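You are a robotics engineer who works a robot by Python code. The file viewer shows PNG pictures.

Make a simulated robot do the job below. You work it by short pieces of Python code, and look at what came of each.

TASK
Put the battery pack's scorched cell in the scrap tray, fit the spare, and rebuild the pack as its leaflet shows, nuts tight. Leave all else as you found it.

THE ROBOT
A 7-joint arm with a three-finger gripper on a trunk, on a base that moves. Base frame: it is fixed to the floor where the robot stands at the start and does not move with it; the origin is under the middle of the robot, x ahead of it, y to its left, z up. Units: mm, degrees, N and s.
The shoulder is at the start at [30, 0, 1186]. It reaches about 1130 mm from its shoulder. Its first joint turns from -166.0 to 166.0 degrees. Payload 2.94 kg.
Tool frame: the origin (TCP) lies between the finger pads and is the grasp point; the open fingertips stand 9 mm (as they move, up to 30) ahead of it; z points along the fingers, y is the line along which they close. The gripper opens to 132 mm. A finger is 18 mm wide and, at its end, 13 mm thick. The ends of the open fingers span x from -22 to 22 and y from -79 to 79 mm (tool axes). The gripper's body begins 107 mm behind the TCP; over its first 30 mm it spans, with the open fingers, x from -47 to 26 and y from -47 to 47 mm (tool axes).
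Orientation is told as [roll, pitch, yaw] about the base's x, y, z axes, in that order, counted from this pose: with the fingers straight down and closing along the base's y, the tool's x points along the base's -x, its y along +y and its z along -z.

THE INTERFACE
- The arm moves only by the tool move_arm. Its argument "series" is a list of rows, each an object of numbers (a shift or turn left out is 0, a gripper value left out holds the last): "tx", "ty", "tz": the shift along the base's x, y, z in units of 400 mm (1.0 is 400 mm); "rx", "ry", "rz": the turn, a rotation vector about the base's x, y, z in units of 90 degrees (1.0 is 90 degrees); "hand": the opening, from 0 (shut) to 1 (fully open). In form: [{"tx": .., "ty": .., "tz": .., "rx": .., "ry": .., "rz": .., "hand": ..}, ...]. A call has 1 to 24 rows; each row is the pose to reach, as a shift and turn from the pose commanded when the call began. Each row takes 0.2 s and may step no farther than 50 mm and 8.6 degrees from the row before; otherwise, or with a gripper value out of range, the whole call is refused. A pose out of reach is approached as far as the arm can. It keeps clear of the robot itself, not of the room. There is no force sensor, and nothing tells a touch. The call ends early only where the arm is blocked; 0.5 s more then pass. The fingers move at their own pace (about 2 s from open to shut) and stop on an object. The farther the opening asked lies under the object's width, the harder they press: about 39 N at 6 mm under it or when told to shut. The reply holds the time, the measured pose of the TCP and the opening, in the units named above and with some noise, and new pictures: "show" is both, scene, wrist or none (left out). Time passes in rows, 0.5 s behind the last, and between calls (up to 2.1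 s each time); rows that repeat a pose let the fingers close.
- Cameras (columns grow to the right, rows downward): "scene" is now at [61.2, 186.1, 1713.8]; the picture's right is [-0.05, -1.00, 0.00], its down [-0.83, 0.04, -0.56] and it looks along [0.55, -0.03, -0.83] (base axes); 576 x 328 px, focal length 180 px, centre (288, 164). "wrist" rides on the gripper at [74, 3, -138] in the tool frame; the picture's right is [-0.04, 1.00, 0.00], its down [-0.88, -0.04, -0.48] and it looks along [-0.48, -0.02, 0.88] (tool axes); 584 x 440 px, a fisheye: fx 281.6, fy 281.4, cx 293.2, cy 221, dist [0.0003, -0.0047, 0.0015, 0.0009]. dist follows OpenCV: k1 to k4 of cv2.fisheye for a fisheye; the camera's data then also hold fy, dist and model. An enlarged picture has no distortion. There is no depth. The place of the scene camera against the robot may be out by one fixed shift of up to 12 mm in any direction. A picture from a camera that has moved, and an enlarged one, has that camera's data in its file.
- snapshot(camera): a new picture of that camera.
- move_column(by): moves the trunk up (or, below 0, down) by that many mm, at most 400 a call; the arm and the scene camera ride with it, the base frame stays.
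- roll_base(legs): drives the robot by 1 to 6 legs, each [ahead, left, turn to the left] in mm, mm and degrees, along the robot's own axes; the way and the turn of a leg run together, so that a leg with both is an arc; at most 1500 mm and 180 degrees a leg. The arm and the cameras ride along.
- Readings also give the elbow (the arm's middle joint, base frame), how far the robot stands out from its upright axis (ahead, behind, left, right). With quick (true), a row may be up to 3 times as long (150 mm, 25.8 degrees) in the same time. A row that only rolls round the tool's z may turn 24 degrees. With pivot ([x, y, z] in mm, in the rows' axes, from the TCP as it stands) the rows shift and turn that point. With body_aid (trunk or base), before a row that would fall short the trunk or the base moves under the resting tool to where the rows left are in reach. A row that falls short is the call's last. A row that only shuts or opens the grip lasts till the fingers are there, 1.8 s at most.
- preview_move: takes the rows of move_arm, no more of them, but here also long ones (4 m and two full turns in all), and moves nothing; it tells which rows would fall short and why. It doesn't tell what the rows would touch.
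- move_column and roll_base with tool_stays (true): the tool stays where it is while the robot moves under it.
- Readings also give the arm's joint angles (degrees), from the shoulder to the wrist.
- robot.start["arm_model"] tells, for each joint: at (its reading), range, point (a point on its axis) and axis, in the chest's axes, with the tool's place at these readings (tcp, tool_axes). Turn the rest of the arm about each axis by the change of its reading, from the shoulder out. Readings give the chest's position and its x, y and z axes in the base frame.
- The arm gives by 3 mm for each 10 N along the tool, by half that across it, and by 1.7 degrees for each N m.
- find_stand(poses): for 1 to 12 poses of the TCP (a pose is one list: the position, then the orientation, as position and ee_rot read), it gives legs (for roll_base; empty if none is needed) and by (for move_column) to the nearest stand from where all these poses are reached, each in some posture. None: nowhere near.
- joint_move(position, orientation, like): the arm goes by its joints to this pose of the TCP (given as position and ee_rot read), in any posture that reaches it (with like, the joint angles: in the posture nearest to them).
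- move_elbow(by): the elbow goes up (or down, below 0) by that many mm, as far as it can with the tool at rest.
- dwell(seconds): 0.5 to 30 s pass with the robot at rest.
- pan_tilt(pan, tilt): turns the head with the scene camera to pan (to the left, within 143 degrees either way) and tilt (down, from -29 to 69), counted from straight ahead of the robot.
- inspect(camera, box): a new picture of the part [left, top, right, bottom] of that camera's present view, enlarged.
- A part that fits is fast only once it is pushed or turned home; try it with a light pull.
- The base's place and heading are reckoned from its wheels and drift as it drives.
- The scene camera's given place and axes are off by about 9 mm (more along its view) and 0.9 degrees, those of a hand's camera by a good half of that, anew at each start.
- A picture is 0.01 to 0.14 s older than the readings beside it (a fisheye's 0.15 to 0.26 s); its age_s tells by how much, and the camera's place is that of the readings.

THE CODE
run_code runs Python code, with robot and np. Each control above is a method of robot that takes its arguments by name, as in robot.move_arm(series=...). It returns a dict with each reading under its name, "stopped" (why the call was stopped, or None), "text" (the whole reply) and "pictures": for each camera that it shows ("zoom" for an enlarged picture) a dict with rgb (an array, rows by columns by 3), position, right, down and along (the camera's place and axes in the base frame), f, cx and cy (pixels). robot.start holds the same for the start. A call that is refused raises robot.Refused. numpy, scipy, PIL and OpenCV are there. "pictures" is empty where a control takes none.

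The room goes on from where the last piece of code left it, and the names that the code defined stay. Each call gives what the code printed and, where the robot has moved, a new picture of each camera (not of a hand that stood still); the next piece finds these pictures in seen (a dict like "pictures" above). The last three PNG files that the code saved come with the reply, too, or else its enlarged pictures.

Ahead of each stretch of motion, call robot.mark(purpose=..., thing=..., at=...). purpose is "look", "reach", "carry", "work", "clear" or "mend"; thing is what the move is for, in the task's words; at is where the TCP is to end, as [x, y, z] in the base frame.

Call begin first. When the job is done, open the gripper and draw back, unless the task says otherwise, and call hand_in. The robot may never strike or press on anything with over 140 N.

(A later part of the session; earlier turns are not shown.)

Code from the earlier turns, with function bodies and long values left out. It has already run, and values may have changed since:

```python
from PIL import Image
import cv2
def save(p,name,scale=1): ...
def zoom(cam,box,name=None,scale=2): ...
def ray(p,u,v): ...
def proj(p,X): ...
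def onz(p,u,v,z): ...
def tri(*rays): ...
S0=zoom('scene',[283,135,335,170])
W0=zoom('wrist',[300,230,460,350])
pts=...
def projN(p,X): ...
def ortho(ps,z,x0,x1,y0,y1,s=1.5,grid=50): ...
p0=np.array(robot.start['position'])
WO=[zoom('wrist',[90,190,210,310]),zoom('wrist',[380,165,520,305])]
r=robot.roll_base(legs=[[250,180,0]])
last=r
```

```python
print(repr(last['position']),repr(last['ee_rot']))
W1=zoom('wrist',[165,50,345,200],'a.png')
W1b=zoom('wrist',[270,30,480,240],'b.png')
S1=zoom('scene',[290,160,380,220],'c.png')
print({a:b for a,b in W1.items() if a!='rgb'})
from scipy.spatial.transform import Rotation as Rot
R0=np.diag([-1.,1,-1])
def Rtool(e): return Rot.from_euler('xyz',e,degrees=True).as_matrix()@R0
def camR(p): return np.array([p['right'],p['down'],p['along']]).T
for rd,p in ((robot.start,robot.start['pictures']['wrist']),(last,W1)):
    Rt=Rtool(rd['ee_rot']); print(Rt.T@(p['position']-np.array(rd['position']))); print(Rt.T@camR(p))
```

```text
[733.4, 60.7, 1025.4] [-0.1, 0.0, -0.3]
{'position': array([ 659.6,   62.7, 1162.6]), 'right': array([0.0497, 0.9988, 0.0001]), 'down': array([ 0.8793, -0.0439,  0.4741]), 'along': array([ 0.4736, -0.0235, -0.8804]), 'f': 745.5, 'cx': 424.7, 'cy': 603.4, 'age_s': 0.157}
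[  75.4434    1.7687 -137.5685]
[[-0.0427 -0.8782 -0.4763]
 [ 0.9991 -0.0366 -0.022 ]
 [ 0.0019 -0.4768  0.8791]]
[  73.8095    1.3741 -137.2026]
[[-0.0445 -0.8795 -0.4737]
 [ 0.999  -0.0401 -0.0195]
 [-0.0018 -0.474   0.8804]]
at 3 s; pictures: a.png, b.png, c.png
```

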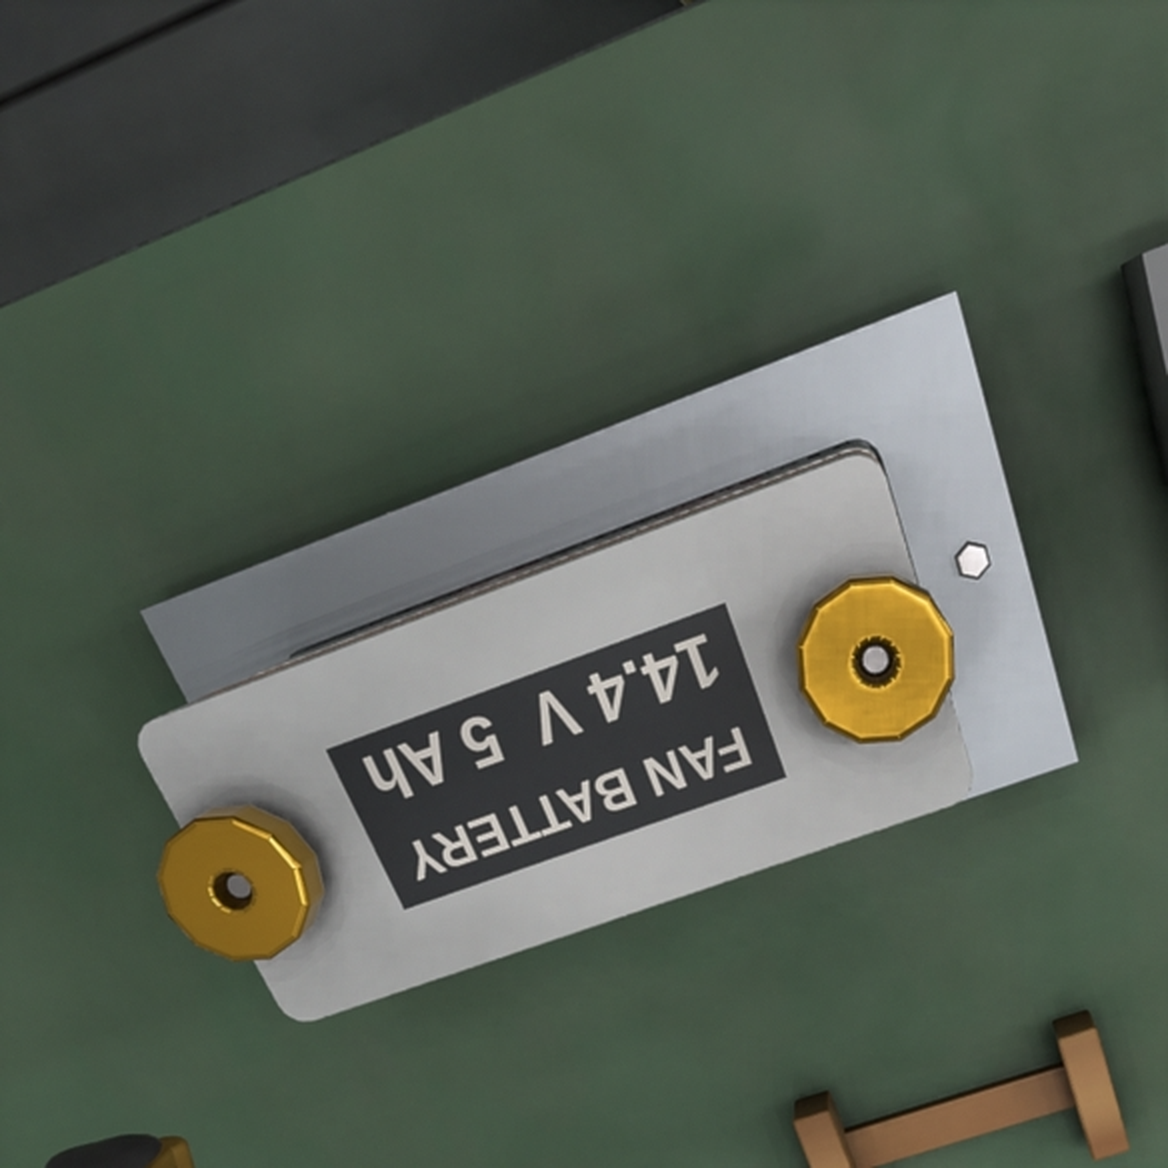

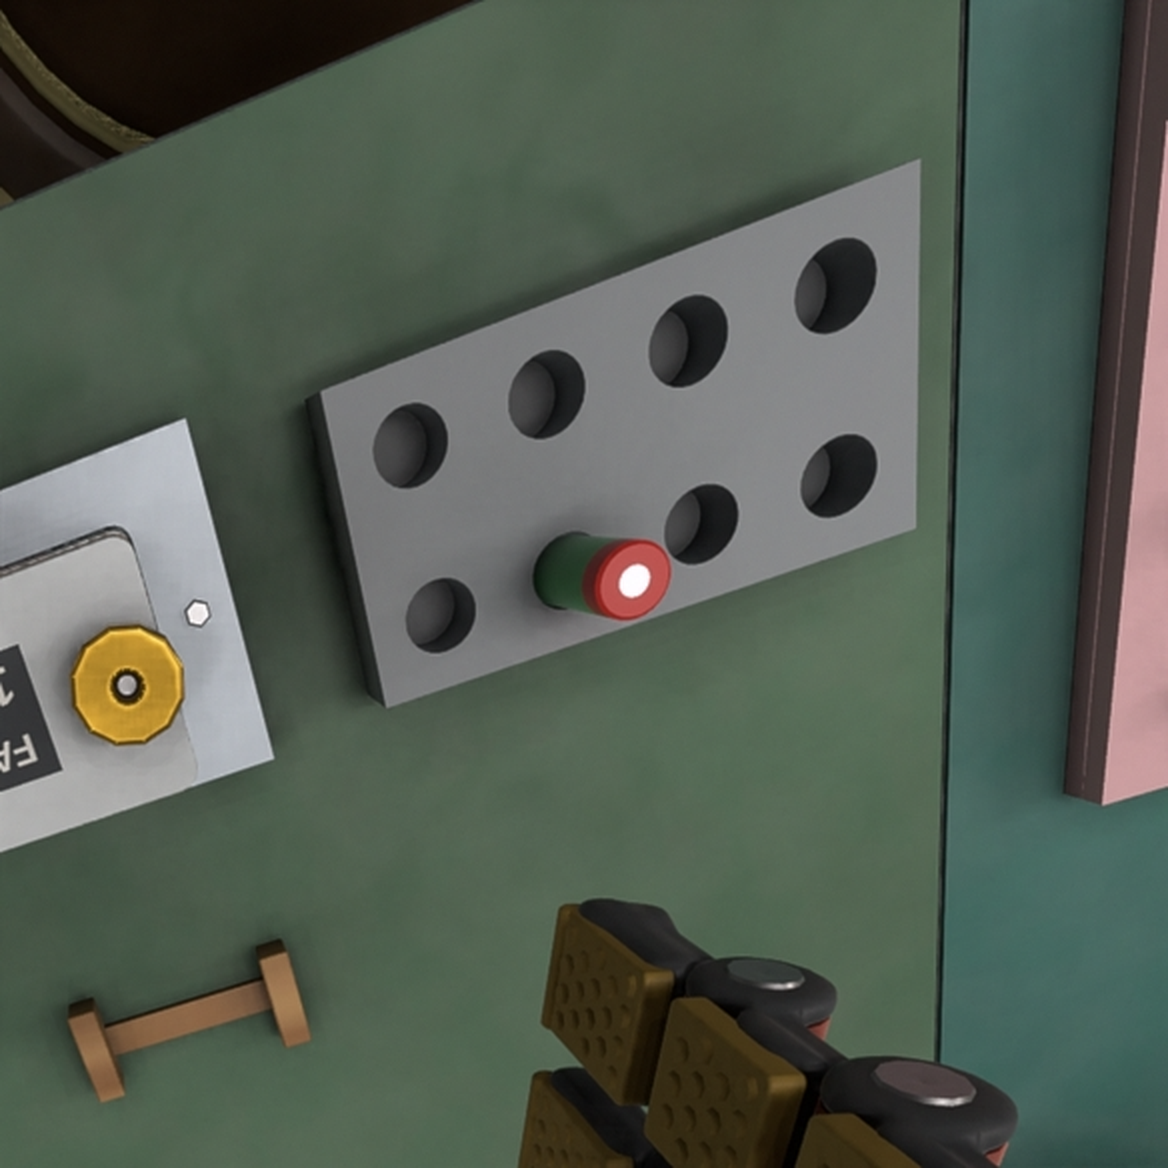

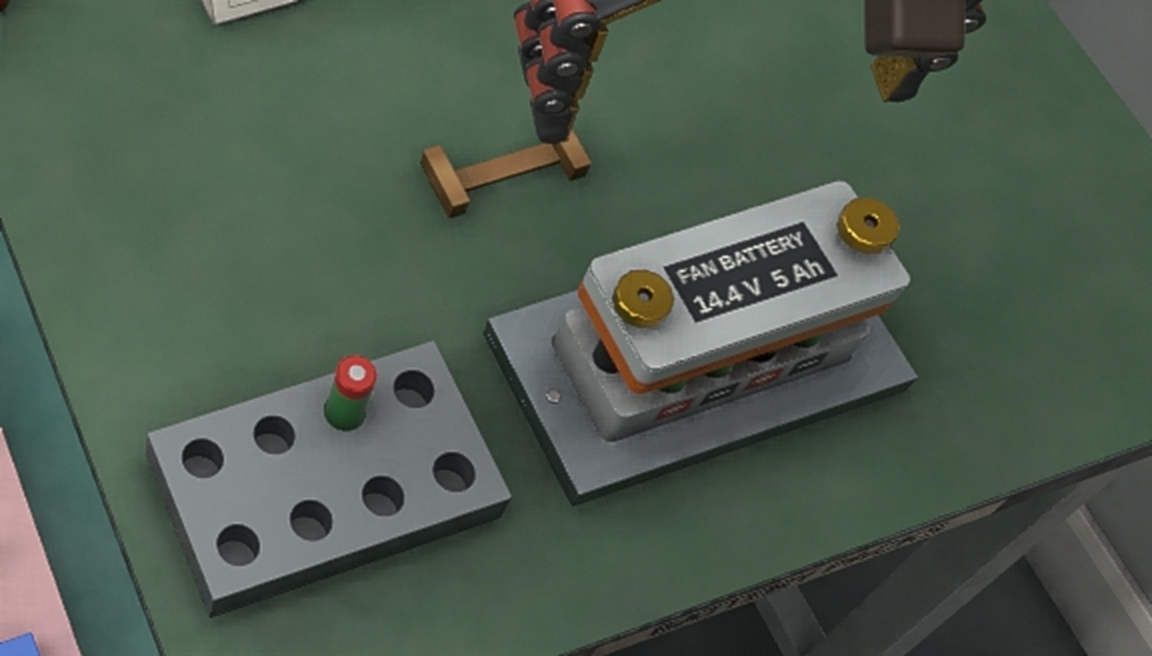

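```python
np.set_printoptions(precision=2,suppress=True)
p1={'nutL':((876,660),(644,294)),'nutR':((232,892),(870,219)),'lab fl':((725,603),(697,322)),'lab fr':((327,749),(837,276)),'lab bl':((787,776),(665,266)),'lab br':((404,909),(805,222)),'plate fr':((141,611),(917,378))}
for k,(a,s) in p1.items():
    b=pts[k][1]
    print(k,tri(ray(W1,a[0]/2,a[1]/2),ray(W0,b[0]/2,b[1]/2)),tri(ray(W1,a[0]/2,a[1]/2),ray(S1,s[0]/2,s[1]/2)),tri(ray(S0,pts[k][0][0]/2,pts[k][0][1]/2),ray(S1,s[0]/2,s[1]/2)))
```

```text
nutL (array([694.86,  66.04, 913.73]), [1.08, 1.08]) (array([700.29,  67.62, 898.28]), [3.44, 3.44]) (array([686.42,  82.42, 931.47]), [0.91, 0.91])
nutR (array([726.66, -44.7 , 913.92]), [1.18, 1.18]) (array([728.51, -42.71, 911.75]), [3.8, 3.8]) (array([719.07, -29.08, 928.25]), [1.38, 1.38])
lab fl (array([686.63,  41.91, 900.2 ]), [1.22, 1.22]) (array([690.7 ,  42.19, 887.21]), [3.08, 3.08]) (array([676.69,  58.32, 919.26]), [1.71, 1.71])
lab fr (array([706.53, -28.35, 900.02]), [1.21, 1.21]) (array([710.23, -29.24, 889.94]), [3.76, 3.76]) (array([697.58, -12.13, 916.28]), [0.99, 0.99])
lab bl (array([715.1 ,  49.95, 900.08]), [1.01, 1.01]) (array([721.13,  50.15, 884.81]), [2.79, 2.79]) (array([706.04,  65.35, 917.43]), [1.54, 1.54])
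lab br (array([735.07, -20.56, 900.03]), [1.19, 1.19]) (array([742.29, -24.16, 883.12]), [3.23, 3.23]) (array([725.65,  -4.96, 916.33]), [1.09, 1.09])
plate fr (array([690.53, -90.01, 820.31]), [1.1, 1.1]) (array([692.61, -92.09, 808.38]), [3.95, 3.95]) (array([679.18, -71.99, 838.37]), [0.95, 0.95])
at 3 s; pictures: none, as the robot has not moved
```

```python
LOG=[]   # (reading, wrist picture)
class St: pass
C=St(); C.p=np.array([733.5,60.3,1025.2]); C.yaw=-0.3; C.w=132.; C.tilt=np.zeros(3)
def rows_for(wps,step=30,ang=8.3,ease=True,n=None):
    # wps: list of (pos, yaw, width)
    rows=[]; p,y,w=C.p.copy(),C.yaw,C.w
    for wp in wps:
        P=np.array(wp[0],float) if wp[0] is not None else p; Y=wp[1] if wp[1] is not None else y; Wd=wp[2] if wp[2] is not None else w
        st=wp[3] if len(wp)>3 else step
        d=np.linalg.norm(P-p); a=ang if d>1e-6 else 20
        k=max(1,int(np.ceil(d/st-1e-9)),int(np.ceil(abs(Y-y)/a-1e-9)))
        for i in range(1,k+1):
            t=i/k; rows.append((p+(P-p)*t,y+(Y-y)*t,w+(Wd-w)*t))
        p,y,w=P,Y,Wd
    return rows
def send(rows,show='wrist',quiet=False):
    global last
    while rows:
        part,rows=rows[:24],rows[24:]
        ser=[]
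        for P,Y,Wd in part:
            d=(P-C.p)/400
            ser.append(dict(tx=float(d[0]),ty=float(d[1]),tz=float(d[2]),rz=float((Y-C.yaw)/90),hand=float(np.clip(Wd/132,0,1))))
        r=robot.move_arm(series=ser,show=show); last=r
        C.p,C.yaw,C.w=np.array(part[-1][0]),part[-1][1],part[-1][2]
        if 'wrist' in r['pictures']: LOG.append((r,r['pictures']['wrist'],C.p.copy(),C.yaw))
        if r['stopped']:
            print('STOPPED',r['text']); raise RuntimeError('stopped')
    if not quiet: status()
    return r
def go(*wps,**k): return send(rows_for(wps,**k))
MP=np.array([74.5,2,-137.5]); MR=Rot.from_matrix(np.array([[-0.0436,-0.8788,-0.475],[0.999,-0.0384,-0.0207],[0,-0.4754,0.8798]])).as_matrix()
def toolpose(p):
    Rt=Rot.from_matrix(camR(p)).as_matrix()@MR.T
    return p['position']-Rt@MP,Rt
def eul(Rt): return Rot.from_matrix(Rt@R0.T).as_euler('xyz',degrees=True)
def status():
    r=last; P,Rt=toolpose(r['pictures']['wrist'])
    print('t',r['time_s'],'cmd',C.p,round(C.yaw,2),round(C.w,1),'| cam-tool',P,eul(Rt),'| read',r['position'],r['ee_rot'],'w',r['width'],'j',r['joint angles'],'chest z',r['chest position'][2])
def zat(cam,X,half,name=None,scale=2,aspect=None):
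    p=robot.snapshot(camera=cam)['pictures'][cam]
    u,v=projN(p,np.array(X,float)); h,w=p['rgb'].shape[:2]
    hx=half; hy=half if cam=='wrist' else half*328/576
    b=[max(0,u-hx),max(0,v-hy),min(w,u+hx),min(h,v+hy)]
    return zoom(cam,[int(round(x)) for x in b],name,scale)
robot.mark(purpose='reach',thing='left nut of the battery pack',at=[695,66,930])
go(([712,62,1000],-90,75))
W2=zat('wrist',[712,10,880],110,'a.png')
W2b=zat('wrist',[680,190,830],100,'b.png')
S2=zat('scene',[710,50,930],45,'c.png')
```

```text
t 6.0 cmd [ 712.   62. 1000.] -90.0 75.0 | cam-tool [ 711.78   59.98 1001.61] [  0.34  -0.09 -89.96] | read [711.3, 61.2, 1000.9] [0.2, 0.0, -90.0] w 74.9 j [14.5, 4.7, 25.1, 114.4, 0.1, 35.4, 75.1] chest z 1186.2
at 6 s; pictures: scene, wrist, a.png, b.png, c.png
```

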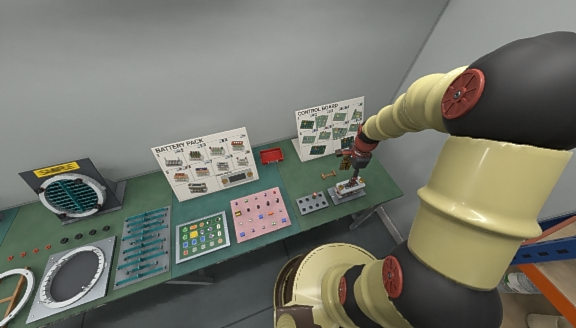

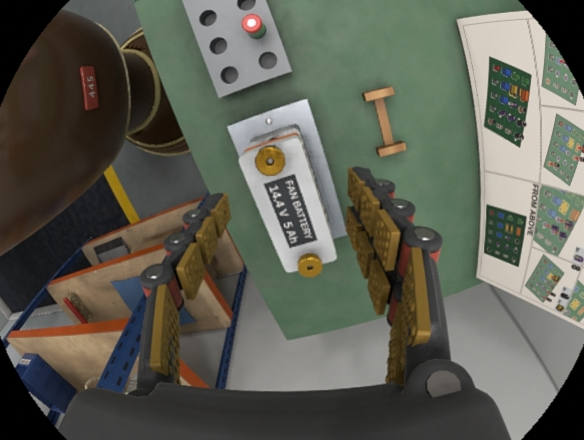

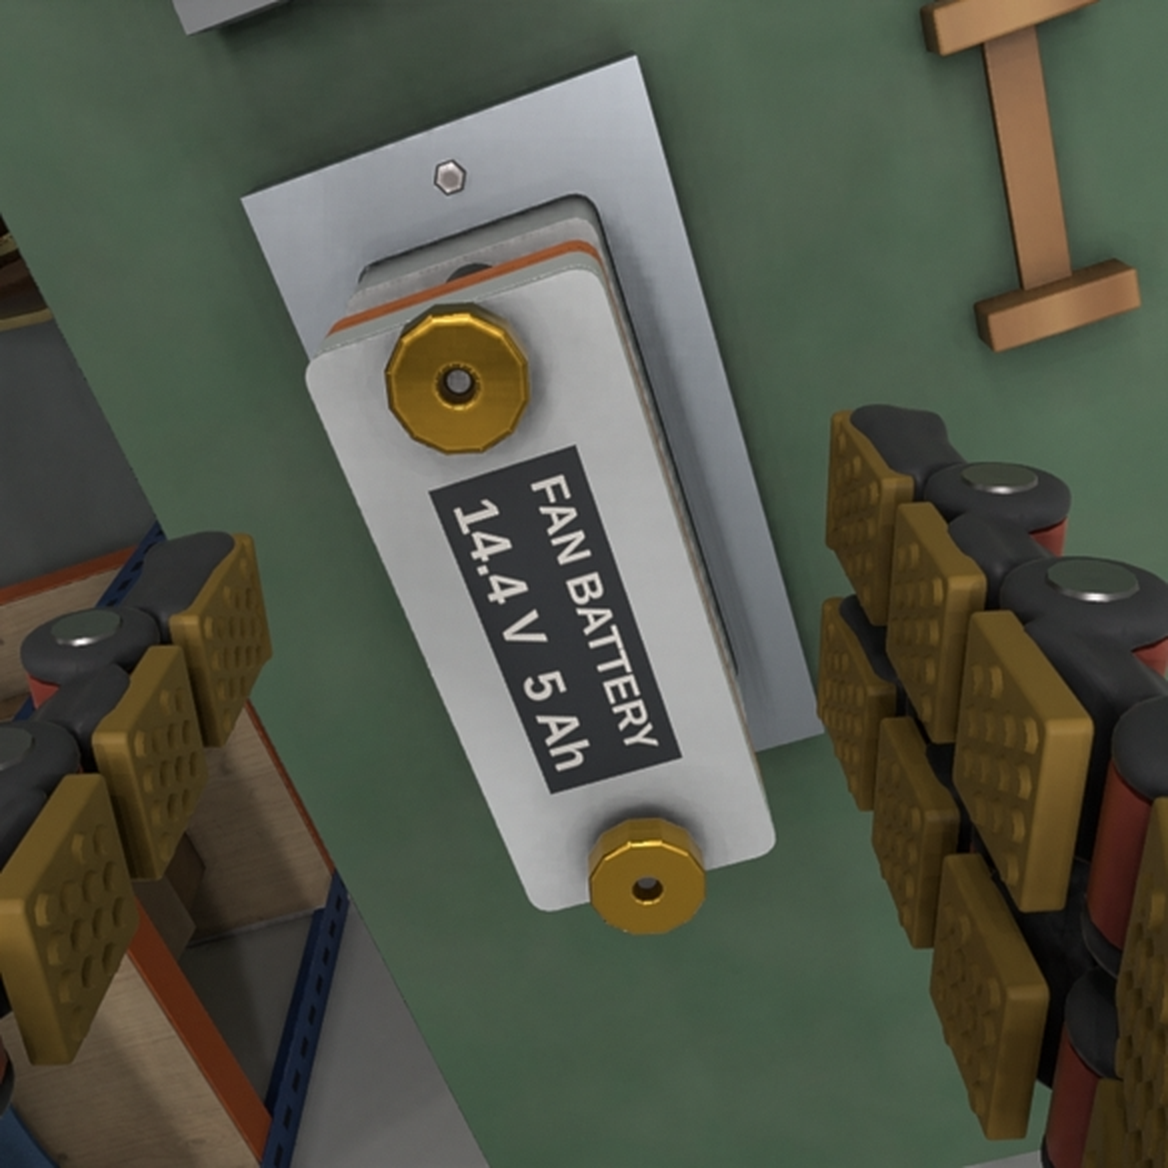

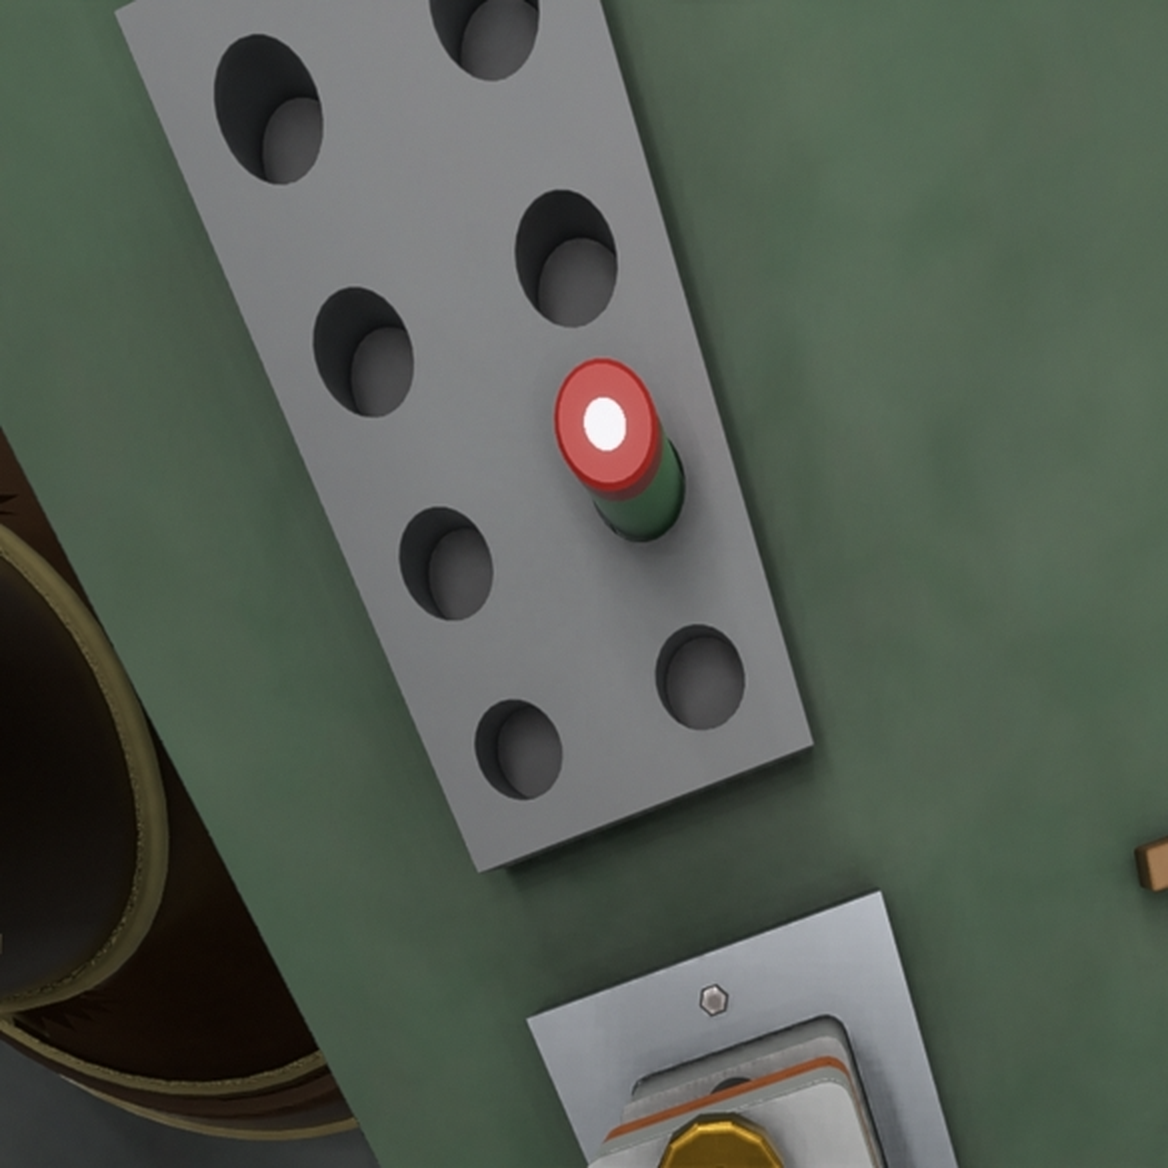

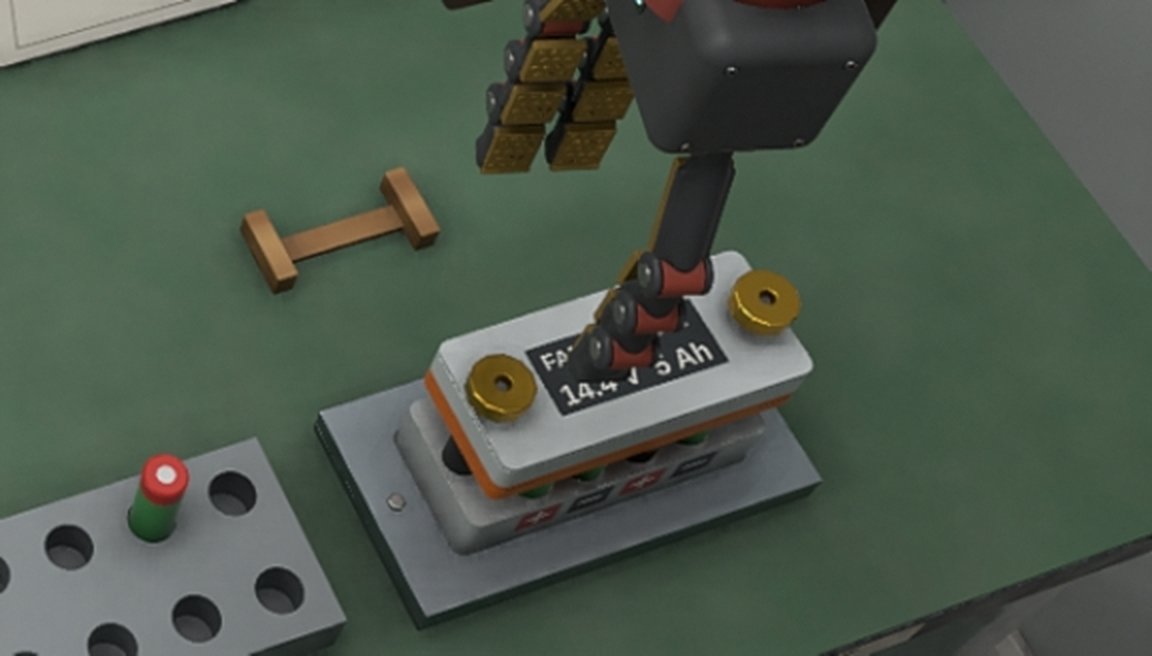

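```python
OBS={}  # name -> list of (picture,u,v)
def add(p,d,s=2):
    for k,(u,v) in d.items(): OBS.setdefault(k,[]).append((p,u/s,v/s))
add(W1,{'nutL':(876,660),'nutR':(232,892),'lfl':(725,603),'lfr':(327,749),'lbl':(787,776),'lbr':(404,909),'pfr':(141,611),'pfl':(956,291),'pbl':(1078,762),'boltL':(973,560)})
add(W1b,{'rfr':(321,393),'rbr':(387,707),'rfl':(920,159),'rbl':(916,528),'spare':(634,580)})
add(W2,{'nutL':(458,386),'nutR':(647,889),'lfl':(429,491),'lfr':(552,794),'lbl':(576,445),'lbr':(682,757),'pfl':(241,199),'pbl':(636,55),'boltL':(450,176)})
add(W2b,{'rfr':(479,872),'rbr':(813,745),'rfl':(116,11),'spare':(605,423)})
for k,o in OBS.items():
    if len(o)>1: print(k,tri(*[ray(*x) for x in o]))
F75=zat('wrist',toolpose(W2)[0]+[0,0,-10],110)
```

```text
nutL (array([694.02,  66.62, 910.86]), [2.35, 2.35])
nutR (array([725.6 , -44.52, 913.48]), [2.19, 2.19])
lfl (array([685.6 ,  42.25, 897.93]), [2.48, 2.48])
lfr (array([705.72, -28.43, 899.21]), [1.99, 1.99])
lbl (array([714.35,  50.33, 897.65]), [2.26, 2.26])
lbr (array([734.39, -20.75, 898.5 ]), [2.14, 2.14])
pfl (array([639.37,  86.19, 819.76]), [2.4, 2.4])
pbl (array([731.29, 112.33, 818.46]), [2.56, 2.56])
boltL (array([688.06,  89.02, 819.66]), [2.5, 2.5])
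rfr (array([636.01, 121.1 , 830.06]), [2.58, 2.58])
rbr (array([715.79, 143.85, 829.26]), [2.31, 2.31])
rfl (array([596.31, 261.77, 831.56]), [2.15, 2.15])
spare (array([681.49, 192.24, 872.19]), [2.57, 2.57])
at 6 s; pictures: 055_zoom.png
```

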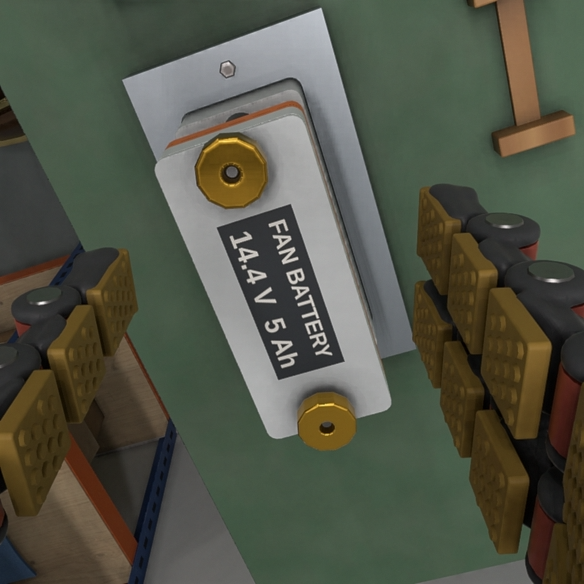

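```python
go(([695,66,965],-178,48))
W3=zat('wrist',[705,30,890],125,'a.png')
W3b=zat('wrist',[680,190,830],100,'b.png')
S3=zat('scene',[700,60,930],40,'c.png')
```

```text
t 8.7 cmd [695.  66. 965.] -178.0 48.0 | cam-tool [694.24  64.96 965.54] [  -0.16    0.28 -178.11] | read [694.7, 65.7, 966.5] [-0.1, 0.2, -178.1] w 47.5 j [14.5, 5.3, 28.5, 115.8, 0.4, 30.0, 162.9] chest z 1186.2
at 9 s; pictures: scene, wrist, a.png, b.png, c.png
```

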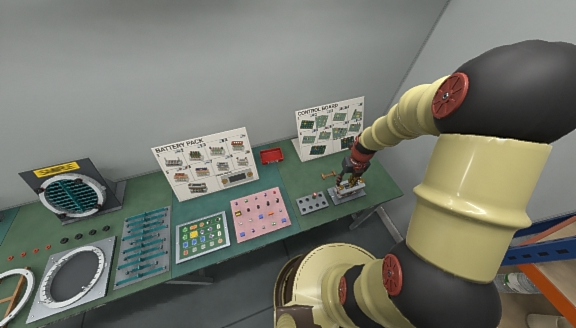

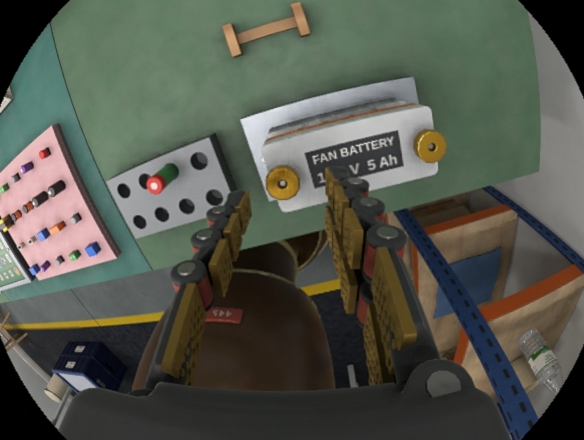

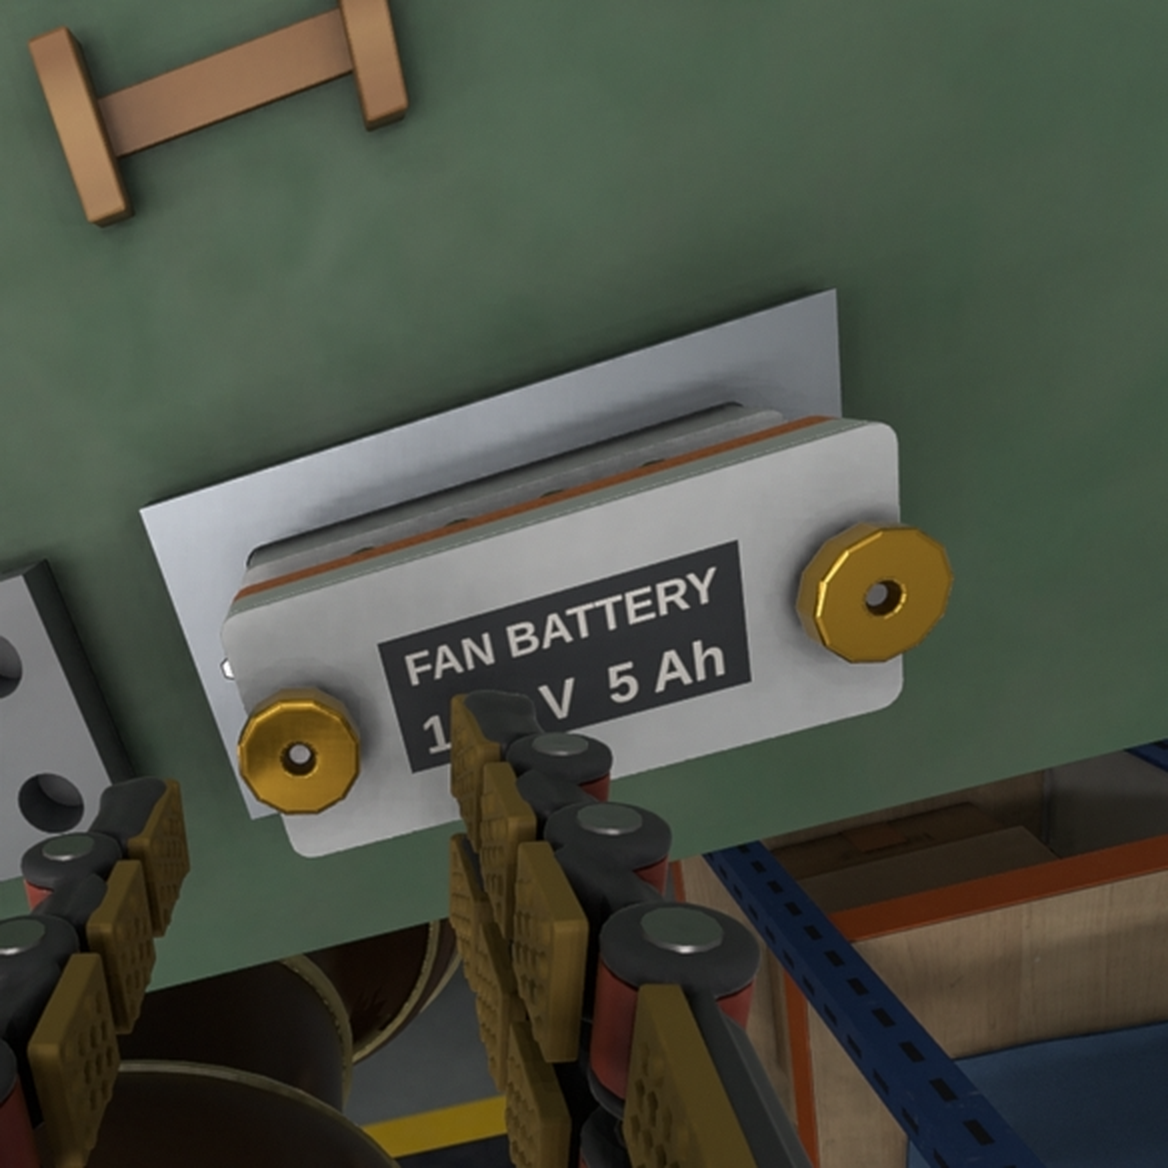

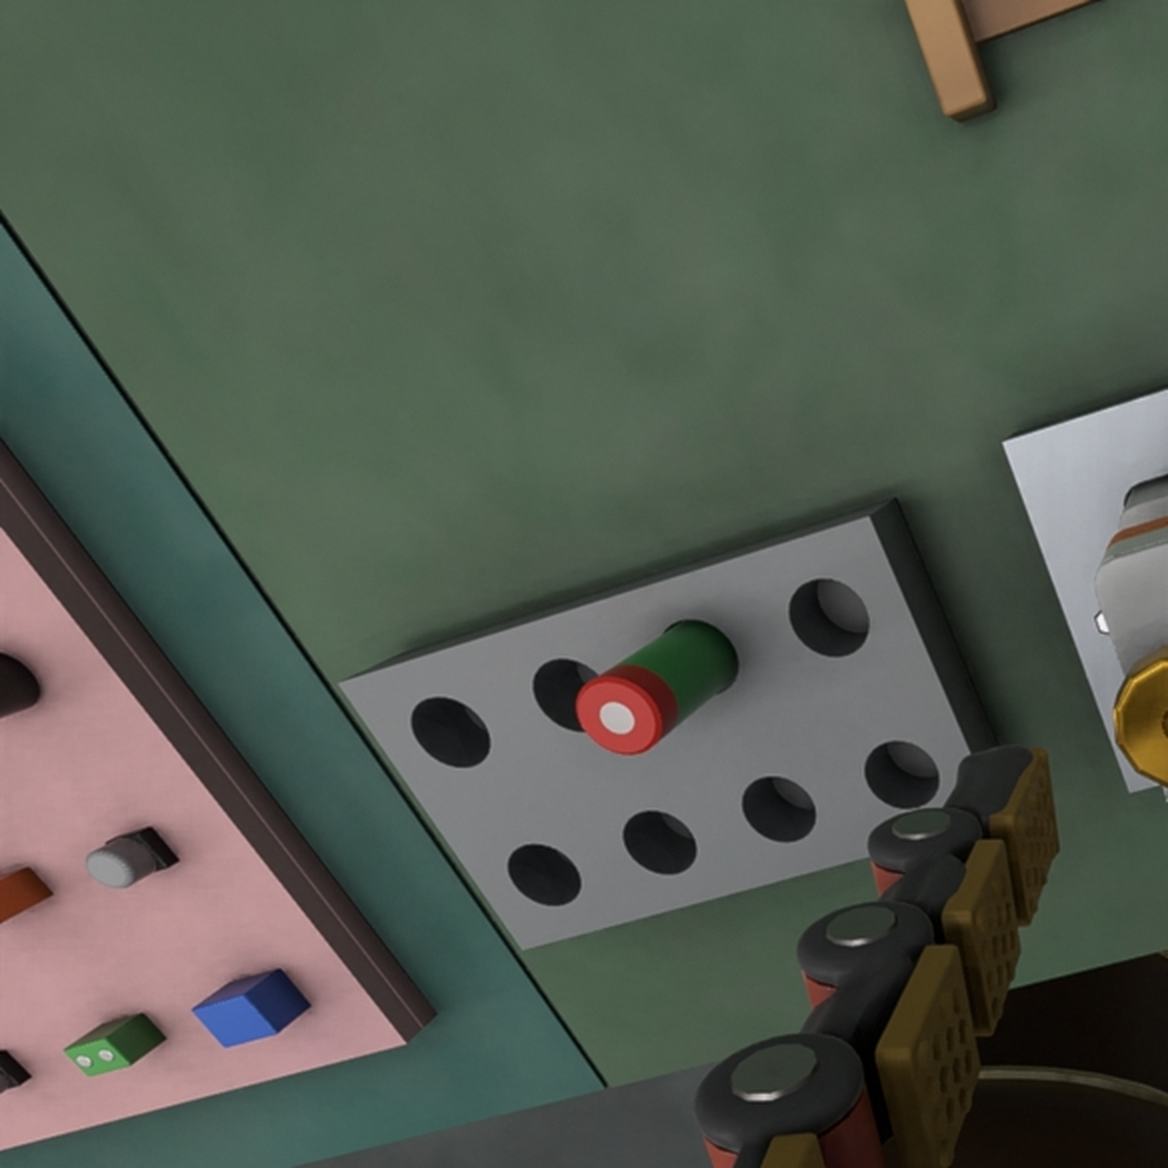

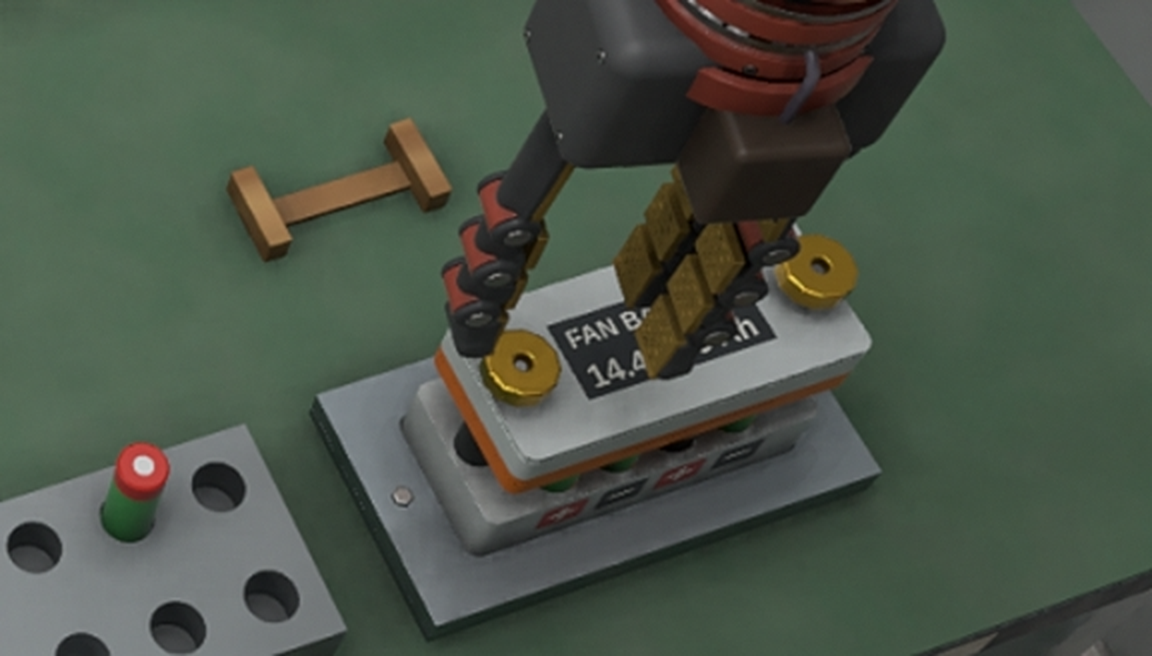

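```python
from scipy.optimize import least_squares
add(W3,{'nutL':(299,757),'nutR':(886,599),'lfr':(751,682),'lbl':(378,643),'lbr':(738,540),'lfl':(412,772),'pbl':(139,509),'pbr':(836,289),'pfl':(252,819)})
add(W3b,{'rbr':(870,516),'rbl':(340,683),'rfl':(522,949),'spare':(617,717)})
# finger pad corners: (picture, finger centre x, side, pad k, end(0 tip,1 base), sx, u,v)
FO=[]
def fo(p,xc,side,L):
    for k,cs in enumerate(L):
        for (e,sx),c in zip([(0,1),(0,-1),(1,1),(1,-1)],cs):
            if c: FO.append((p,xc,side,k,e,sx,c[0]/2,c[1]/2))
fo(WO[0],0,-1,[[(903,242),(955,425),(750,398),(820,588)],[(708,447),(779,647),(540,613),(636,830)],[(476,692),(577,912),(218,957),None]])
fo(WO[1],13,1,[[(155,232),(126,395),(275,328),(240,505)],[(310,364),(270,545),(448,475),(392,677)],[(508,528),(441,735),(722,705),(628,935)]])
fo(WO[1],-13,1,[[(113,466),(92,612),(222,597),(186,737)],[(250,636),(217,785),(368,775),(318,933)],[(413,840),(360,990),(585,1048),None]])
def pin(p,c): return np.array([p['cx']+p['f']*c[0]/c[2],p['cy']+p['f']*c[1]/c[2]])
def fres(x):
    mp=x[:3]; mr=MR@Rot.from_rotvec(x[3:6]).as_matrix(); zs=x[6:12].reshape(3,2); hw=x[12:15]; d=x[15:18]; xs=x[18]
    out=[]
    for p,xc,side,k,e,sx,u,v in FO:
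        X=np.array([np.sign(xc)*xs+sx*hw[k],side*(66+d[k]),zs[k,e]])
        out+=list((pin(p,mr.T@(X-mp))-[u,v])/2)
    out+=[(zs[0,0]-9)/0.5,(d[0]-0.4)/0.4,(xs-13)/0.5]
    return np.array(out)
x0=np.r_[MP,0,0,0,9,-10,-14,-33,-37,-57,8.5,8.5,8.5,0,0,0,13]
s=least_squares(fres,x0); print(s.x[:3],np.degrees(s.x[3:6]),s.x[6:],np.std(s.fun)); xf=s.x
print(np.sqrt(np.diag(np.linalg.inv(s.jac.T@s.jac)))[:6]*[1,1,1,57,57,57])
names=[k for k,o in OBS.items() if len(o)>1]
def sres(m,X):
    mp=m[:3]; mr=MR@Rot.from_rotvec(m[3:6]).as_matrix(); out=[]
    for k,Xk in zip(names,X):
        for p,u,v in OBS[k]:
            P,Rt=toolpose(p)
            out+=list((pin(p,mr.T@(Rt.T@(Xk-P)-mp))-[u,v])/1.0)
    return np.array(out)
X0=np.array([tri(*[ray(*x) for x in OBS[k]])[0] for k in names])
s=least_squares(lambda x:np.r_[sres(x[:6],x[6:].reshape(-1,3)),(x[:3]-MP)/5],np.r_[MP,0,0,0,X0.ravel()])
print(s.x[:3],np.degrees(s.x[3:6]),np.std(s.fun))
for k,X in zip(names,s.x[6:].reshape(-1,3)): print(k,X)
s=least_squares(lambda x:np.r_[sres(x[:6],x[19:].reshape(-1,3)),fres(x[:19])],np.r_[xf,X0.ravel()])
print(s.x[:3],np.degrees(s.x[3:6]),s.x[6:19],np.std(s.fun))
for k,X in zip(names,s.x[19:].reshape(-1,3)): print(k,X)
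```

```text
[  70.74    5.56 -133.35] [1.09 0.26 0.16] [  9.   -16.64 -22.99 -42.37 -49.07 -68.6    8.47   8.28   8.13   0.43
   0.83   1.    12.74] 0.9731158632273289
[0.72 0.51 1.1  0.26 0.18 0.05]
[  71.73    8.99 -139.71] [ 0.21 -1.17  1.79] 0.5162502794289267
nutL [696.87  69.71 920.57]
nutR [723.37 -38.58 923.03]
lfl [687.81  46.5  907.98]
lfr [704.66 -22.43 908.96]
lbl [715.83  53.29 908.21]
lbr [732.53 -15.59 909.3 ]
pfl [644.03  90.59 830.36]
pbl [734.25 112.6  830.75]
boltL [691.49  91.57 832.  ]
rfr [642.13 124.49 841.7 ]
rbr [720.55 143.69 839.49]
rfl [607.48 264.69 838.79]
rbl [686.57 284.49 837.91]
spare [688.91 192.32 880.64]
[  71.97    7.37 -130.79] [ 0.2  -0.36  0.28] [  8.94 -16.13 -22.05 -41.18 -47.52 -66.87   8.44   8.3    8.19  -0.13
   0.64   1.21  12.77] 0.9089095785309977
nutL [696.81  69.15 911.39]
nutR [726.51 -38.4  913.85]
lfl [688.42  45.65 898.76]
lfr [707.32 -22.82 899.75]
lbl [716.27  53.31 899.06]
lbr [735.01 -15.11 900.15]
pfl [643.29  88.44 820.98]
pbl [732.94 113.18 821.62]
boltL [690.82  90.77 821.69]
rfr [640.29 122.32 831.36]
rbr [718.34 143.84 830.66]
rfl [601.62 261.53 829.56]
rbl [680.03 283.63 828.94]
spare [685.28 191.52 871.71]
at 9 s; pictures: none, as the robot has not moved
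```

```python
def Rz(a): a=np.radians(a); return np.array([[np.cos(a),-np.sin(a),0],[np.sin(a),np.cos(a),0],[0,0,1]])
add(W0,{'nutL':(845,674),'nutR':(313,789),'lfl':(712,601),'lfr':(380,674),'lbl':(725,692),'lbr':(404,760),'pfr':(82,400)})
# subpixel corners
def refine(p,u,v,w=4):
    g=cv2.cvtColor(np.ascontiguousarray(p['rgb']),cv2.COLOR_RGB2GRAY).astype(np.float32)
    c=cv2.cornerSubPix(g,np.array([[[u-.5,v-.5]]],np.float32),(w,w),(-1,-1),(3,30,0.01))[0,0]+.5
    return c if np.hypot(*(c-[u,v]))<1.5 else np.array([u,v])
for k in OBS:
    if k[0] in 'lpr': OBS[k]=[(p,*refine(p,u,v)) for p,u,v in OBS[k]]
def vkey(p): return tuple(np.round(p['position'],1))
GN=['cx','cy','th','pL','pW','pz','lL','lW','lz','s','nz','lx','ly','nx','ny','rx','ry','rth','rL','rW','rz','bu','bz','sx','sy','sz']
g0=dict(cx=711,cy=15,th=15.5,pL=92,pW=47,pz=821,lL=36,lW=14.5,lz=899,s=56,nz=913,lx=0,ly=0,nx=0,ny=0,rx=660,ry=203,rth=15.5,rL=72,rW=40,rz=830,bu=78,bz=822,sx=685,sy=191,sz=872)
def model(g):
    R=Rz(g['th']); c=np.array([g['cx'],g['cy'],0]); M={}
    for a,sa in (('f',-1),('b',1)):
        for b,sb in (('l',1),('r',-1)):
            M['p'+a+b]=c+R@[sa*g['pW'],sb*g['pL'],g['pz']]
            M['l'+a+b]=c+R@[g['lx']+sa*g['lW'],g['ly']+sb*g['lL'],g['lz']]
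            M['r'+a+b]=np.array([g['rx'],g['ry'],0])+Rz(g['rth'])@[sa*g['rW'],sb*g['rL'],g['rz']]
    M['nutL']=c+R@[g['nx'],g['ny']+g['s'],g['nz']];M['nutR']=c+R@[g['nx'],g['ny']-g['s'],g['nz']]
    M['boltL']=c+R@[0,g['bu'],g['bz']]; M['spare']=np.array([g['sx'],g['sy'],g['sz']])
    return M
VK=[]
for k in OBS:
    for p,u,v in OBS[k]:
        if vkey(p) not in VK: VK.append(vkey(p))
print(VK)
def full(x):
    f=x[:19]; g=dict(zip(GN,x[19:19+len(GN)])); dv=x[19+len(GN):].reshape(-1,6); M=model(g)
    mp=f[:3]; mr=MR@Rot.from_rotvec(f[3:6]).as_matrix(); out=[]
    for k in OBS:
        for p,u,v in OBS[k]:
            P,Rt=toolpose(p); d=dv[VK.index(vkey(p))]; P=P+d[:3]; Rt=Rot.from_rotvec(np.radians(d[3:])).as_matrix()@Rt
            out+=list((pin(p,mr.T@(Rt.T@(M[k]-P)-mp))-[u,v])/0.4)
    for key,d in zip(VK,dv):
        out+=list(d/([5,5,.8,.15,.15,.4] if key==vkey(W0) else [.7,.7,.7,.15,.15,.15]))
    out+=[g['lx']/.7,g['ly']/.7,g['nx']/.5,g['ny']/.5]
    return np.r_[out,fres(f)]
s=least_squares(full,np.r_[xf,[g0[k] for k in GN],np.zeros(6*len(VK))],loss='soft_l1')
sd=np.sqrt(np.diag(np.linalg.inv(s.jac.T@s.jac)))
print(s.x[:3],np.degrees(s.x[3:6]),sd[:3],np.degrees(sd[3:6]),s.x[6:19],np.std(s.fun))
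G=dict(zip(GN,s.x[19:])); print({k:(round(v,2),round(e,2)) for (k,v),e in zip(G.items(),sd[19:])}); print(s.x[19+len(GN):].reshape(-1,6)); xb=s.x
print(model(G))
```

```text
[(np.float64(659.6), np.float64(62.7), np.float64(1162.6)), (np.float64(712.9), np.float64(134.7), np.float64(1139.0)), (np.float64(768.1), np.float64(65.0), np.float64(1103.4)), (np.float64(411.3), np.float64(-108.3), np.float64(1161.8))]
[  72.75    6.58 -132.48] [ 0.25 -0.06  0.23] [0.54 0.36 1.08] [0.11 0.12 0.07] [  9.   -16.54 -22.45 -41.78 -48.36 -67.87   8.54   8.39   8.33   0.56
   1.36   1.8   12.95] 0.783044736204808
{'cx': (np.float64(711.97), np.float64(0.57)), 'cy': (np.float64(14.39), np.float64(0.76)), 'th': (np.float64(15.61), np.float64(0.15)), 'pL': (np.float64(90.49), np.float64(0.85)), 'pW': (np.float64(47.13), np.float64(0.45)), 'pz': (np.float64(818.22), np.float64(2.73)), 'lL': (np.float64(36.31), np.float64(0.34)), 'lW': (np.float64(14.68), np.float64(0.14)), 'lz': (np.float64(896.83), np.float64(2.05)), 's': (np.float64(57.18), np.float64(0.53)), 'nz': (np.float64(910.34), np.float64(1.95)), 'lx': (np.float64(-0.15), np.float64(0.14)), 'ly': (np.float64(-0.04), np.float64(0.16)), 'nx': (np.float64(-0.19), np.float64(0.18)), 'ny': (np.float64(-0.06), np.float64(0.17)), 'rx': (np.float64(658.98), np.float64(0.83)), 'ry': (np.float64(204.42), np.float64(1.41)), 'rth': (np.float64(15.62), np.float64(0.15)), 'rL': (np.float64(72.9), np.float64(0.72)), 'rW': (np.float64(41.18), np.float64(0.4)), 'rz': (np.float64(827.96), np.float64(2.7)), 'bu': (np.float64(79.97), np.float64(0.76)), 'bz': (np.float64(818.65), np.float64(2.92)), 'sx': (np.float64(684.48), np.float64(0.67)), 'sy': (np.float64(193.28), np.float64(1.27)), 'sz': (np.float64(870.17), np.float64(2.32))}
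[[ 0.11 -0.4  -0.26 -0.05 -0.09 -0.06]
 [-0.64  0.36 -0.56  0.01  0.08 -0.07]
 [ 0.35  0.02  0.55  0.11  0.04  0.19]
 [ 3.14  0.09  0.35  0.01 -0.08  0.01]]
{'pfl': array([642.22,  88.86, 818.22]), 'lfl': array([687.93,  45.33, 896.83]), 'rfl': array([599.68, 263.54, 827.96]), 'pfr': array([690.93, -85.44, 818.22]), 'lfr': array([707.47, -24.61, 896.83]), 'rfr': array([638.95, 123.13, 827.96]), 'pbl': array([733.01, 114.23, 818.22]), 'lbl': array([716.2 ,  53.23, 896.83]), 'rbl': array([679.01, 285.72, 827.96]), 'pbr': array([781.72, -60.07, 818.22]), 'lbr': array([735.75, -16.71, 896.83]), 'rbr': array([718.28, 145.31, 827.96]), 'nutL': array([696.41,  69.36, 910.34]), 'nutR': array([727.19, -40.78, 910.34]), 'boltL': array([690.45,  91.41, 818.65]), 'spare': array([684.48, 193.28, 870.17])}
at 9 s; pictures: none, as the robot has not moved
```

```python
TP=xb[:3].copy(); TR=MR@Rot.from_rotvec(xb[3:6]).as_matrix()
def tray(p,u,v):
    d=TR@np.array([(u-p['cx'])/p['f'],(v-p['cy'])/p['f'],1.]); return TP,d/np.linalg.norm(d)
def tplane(p,u,v,ax,val,s=2):
    o,d=tray(p,u/s,v/s); return o+d*(val-o[ax])/d[ax]
for nm,p,L in (('75',W2,[((833,413),21.5),((826,520),4.5),((252,536),8.5),((271,648),-8.5),((824,603),-4.5),((817,700),-21.5)]),('47.5',W3,[((452,697),21.5),((178,783),8.5),((190,868),-8.5)])):
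    for (u,v),x in L: print(nm,tplane(p,u,v,0,x))
F48=zoom('wrist',[200,150,380,330],'a.png')
def fix(p,d=None):
    # picture with the corrected mount
    P,Rt=toolpose(p)
    if d is not None: P=P+d[:3]; Rt=Rot.from_rotvec(np.radians(d[3:])).as_matrix()@Rt
    q=dict(p); R=Rt@TR; q['position']=P+Rt@TP; q['right'],q['down'],q['along']=R.T; q['P']=P; q['Rt']=Rt
    return q
```

```text
75 [21.5  37.6  27.48]
75 [ 4.5  38.63 34.02]
75 [  8.5  -37.58  27.58]
75 [ -8.5  -37.89  28.53]
75 [-4.5  37.53 26.9 ]
75 [-21.5   37.9   30.47]
47.5 [21.5  23.94 29.66]
47.5 [  8.5  -23.96  28.98]
47.5 [ -8.5  -23.92  29.5 ]
at 9 s; pictures: a.png
```

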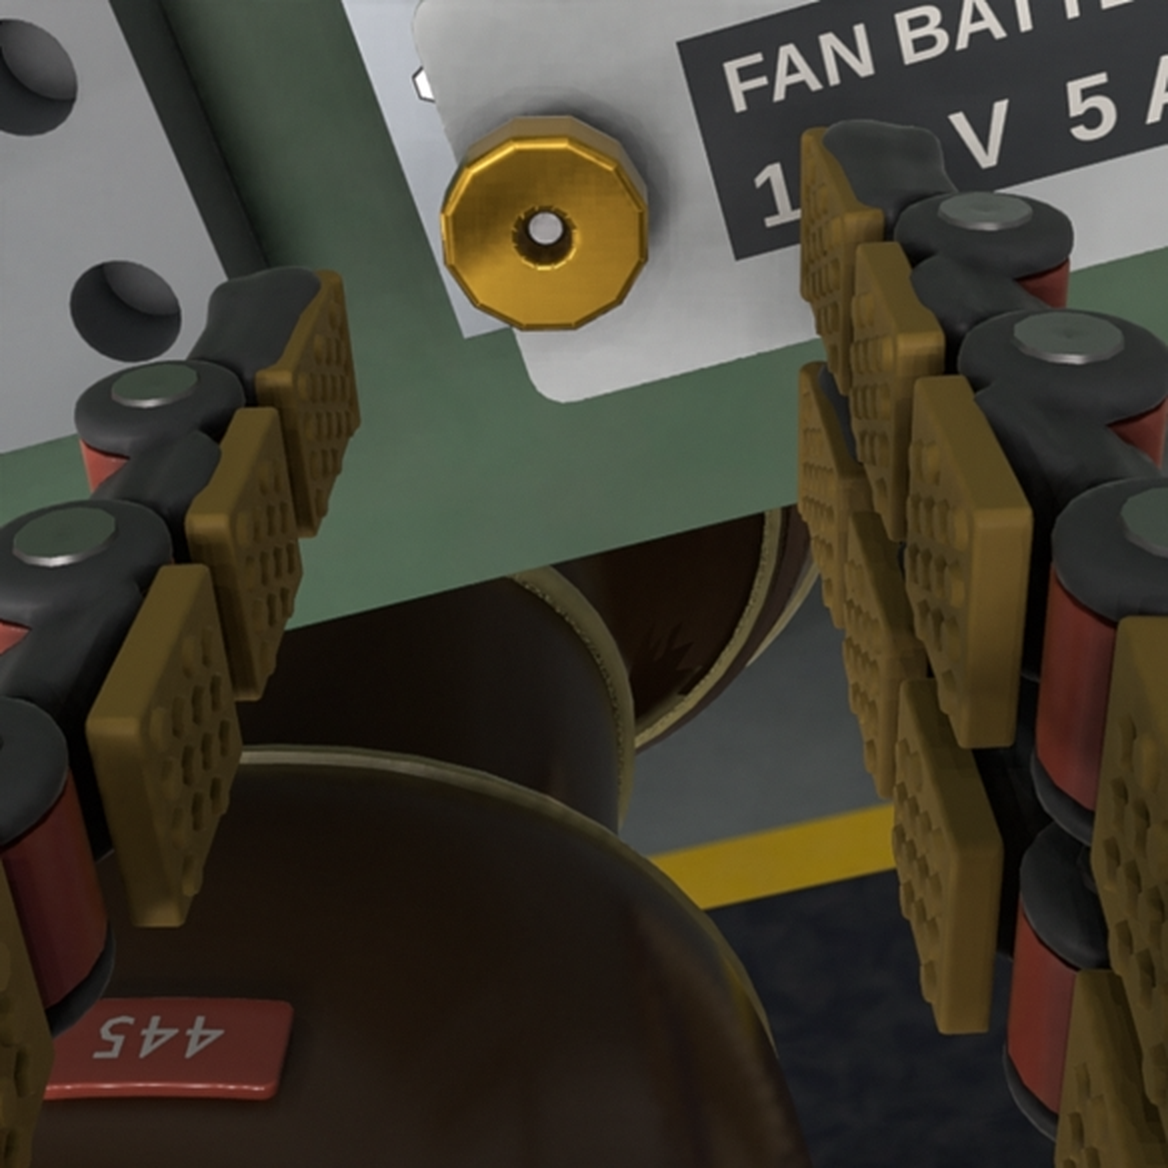

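```python
def tipz(w): return 29.7-55+np.sqrt(55**2-(w/2-22.5)**2)
def circ(c,r,n=48): 
    a=np.linspace(0,2*np.pi,n+1); return np.array(c,float)+np.stack([r*np.cos(a),r*np.sin(a),0*a],1)
def rect(c,th,hv,hu): return np.array([np.array(c,float)+Rz(th)@[a*hv,b*hu,0] for a,b in ((-1,-1),(-1,1),(1,1),(1,-1),(-1,-1))])
def over(p,curves,name=None,scale=2,crop=None,cols=None):
    im=cv2.resize(np.ascontiguousarray(p['rgb']),None,fx=scale,fy=scale,interpolation=cv2.INTER_CUBIC)
    for i,c in enumerate(curves):
        uv=(projN(p,np.array(c,float))*scale-.5)
        cv2.polylines(im,[np.round(uv*16).astype(np.int32).reshape(-1,1,2)],False,(cols[i] if cols else [(255,0,255),(0,255,255),(255,255,0)][i%3]),1,cv2.LINE_AA,4)
    if crop is not None:
        u,v=projN(p,np.array(crop[0],float))*scale; h=crop[1]
        im=cv2.getRectSubPix(im,(2*h,2*h),(float(int(u))+.5,float(int(v))+.5))
    if name: Image.fromarray(im).save(name)
    return im
DV=dict(zip(VK,xb[19+len(GN):].reshape(-1,6)))
def fx(p): return fix(p,DV.get(vkey(p)))
M=model(G)
ims=[]
for p,k in ((W0,'nutR'),(F48,'nutL'),(W3,'nutR'),(W2,'nutR')):
    n=M[k]; ims.append(over(fx(p),[circ(n,13),circ(n-[0,0,10],13),circ(n-[0,0,5],2)],scale=5,crop=(n-[0,0,4],290)))
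Image.fromarray(np.vstack([np.hstack(ims[:2]),np.hstack(ims[2:])])).save('a.png')
```

```text
at 9 s; pictures: a.png
```

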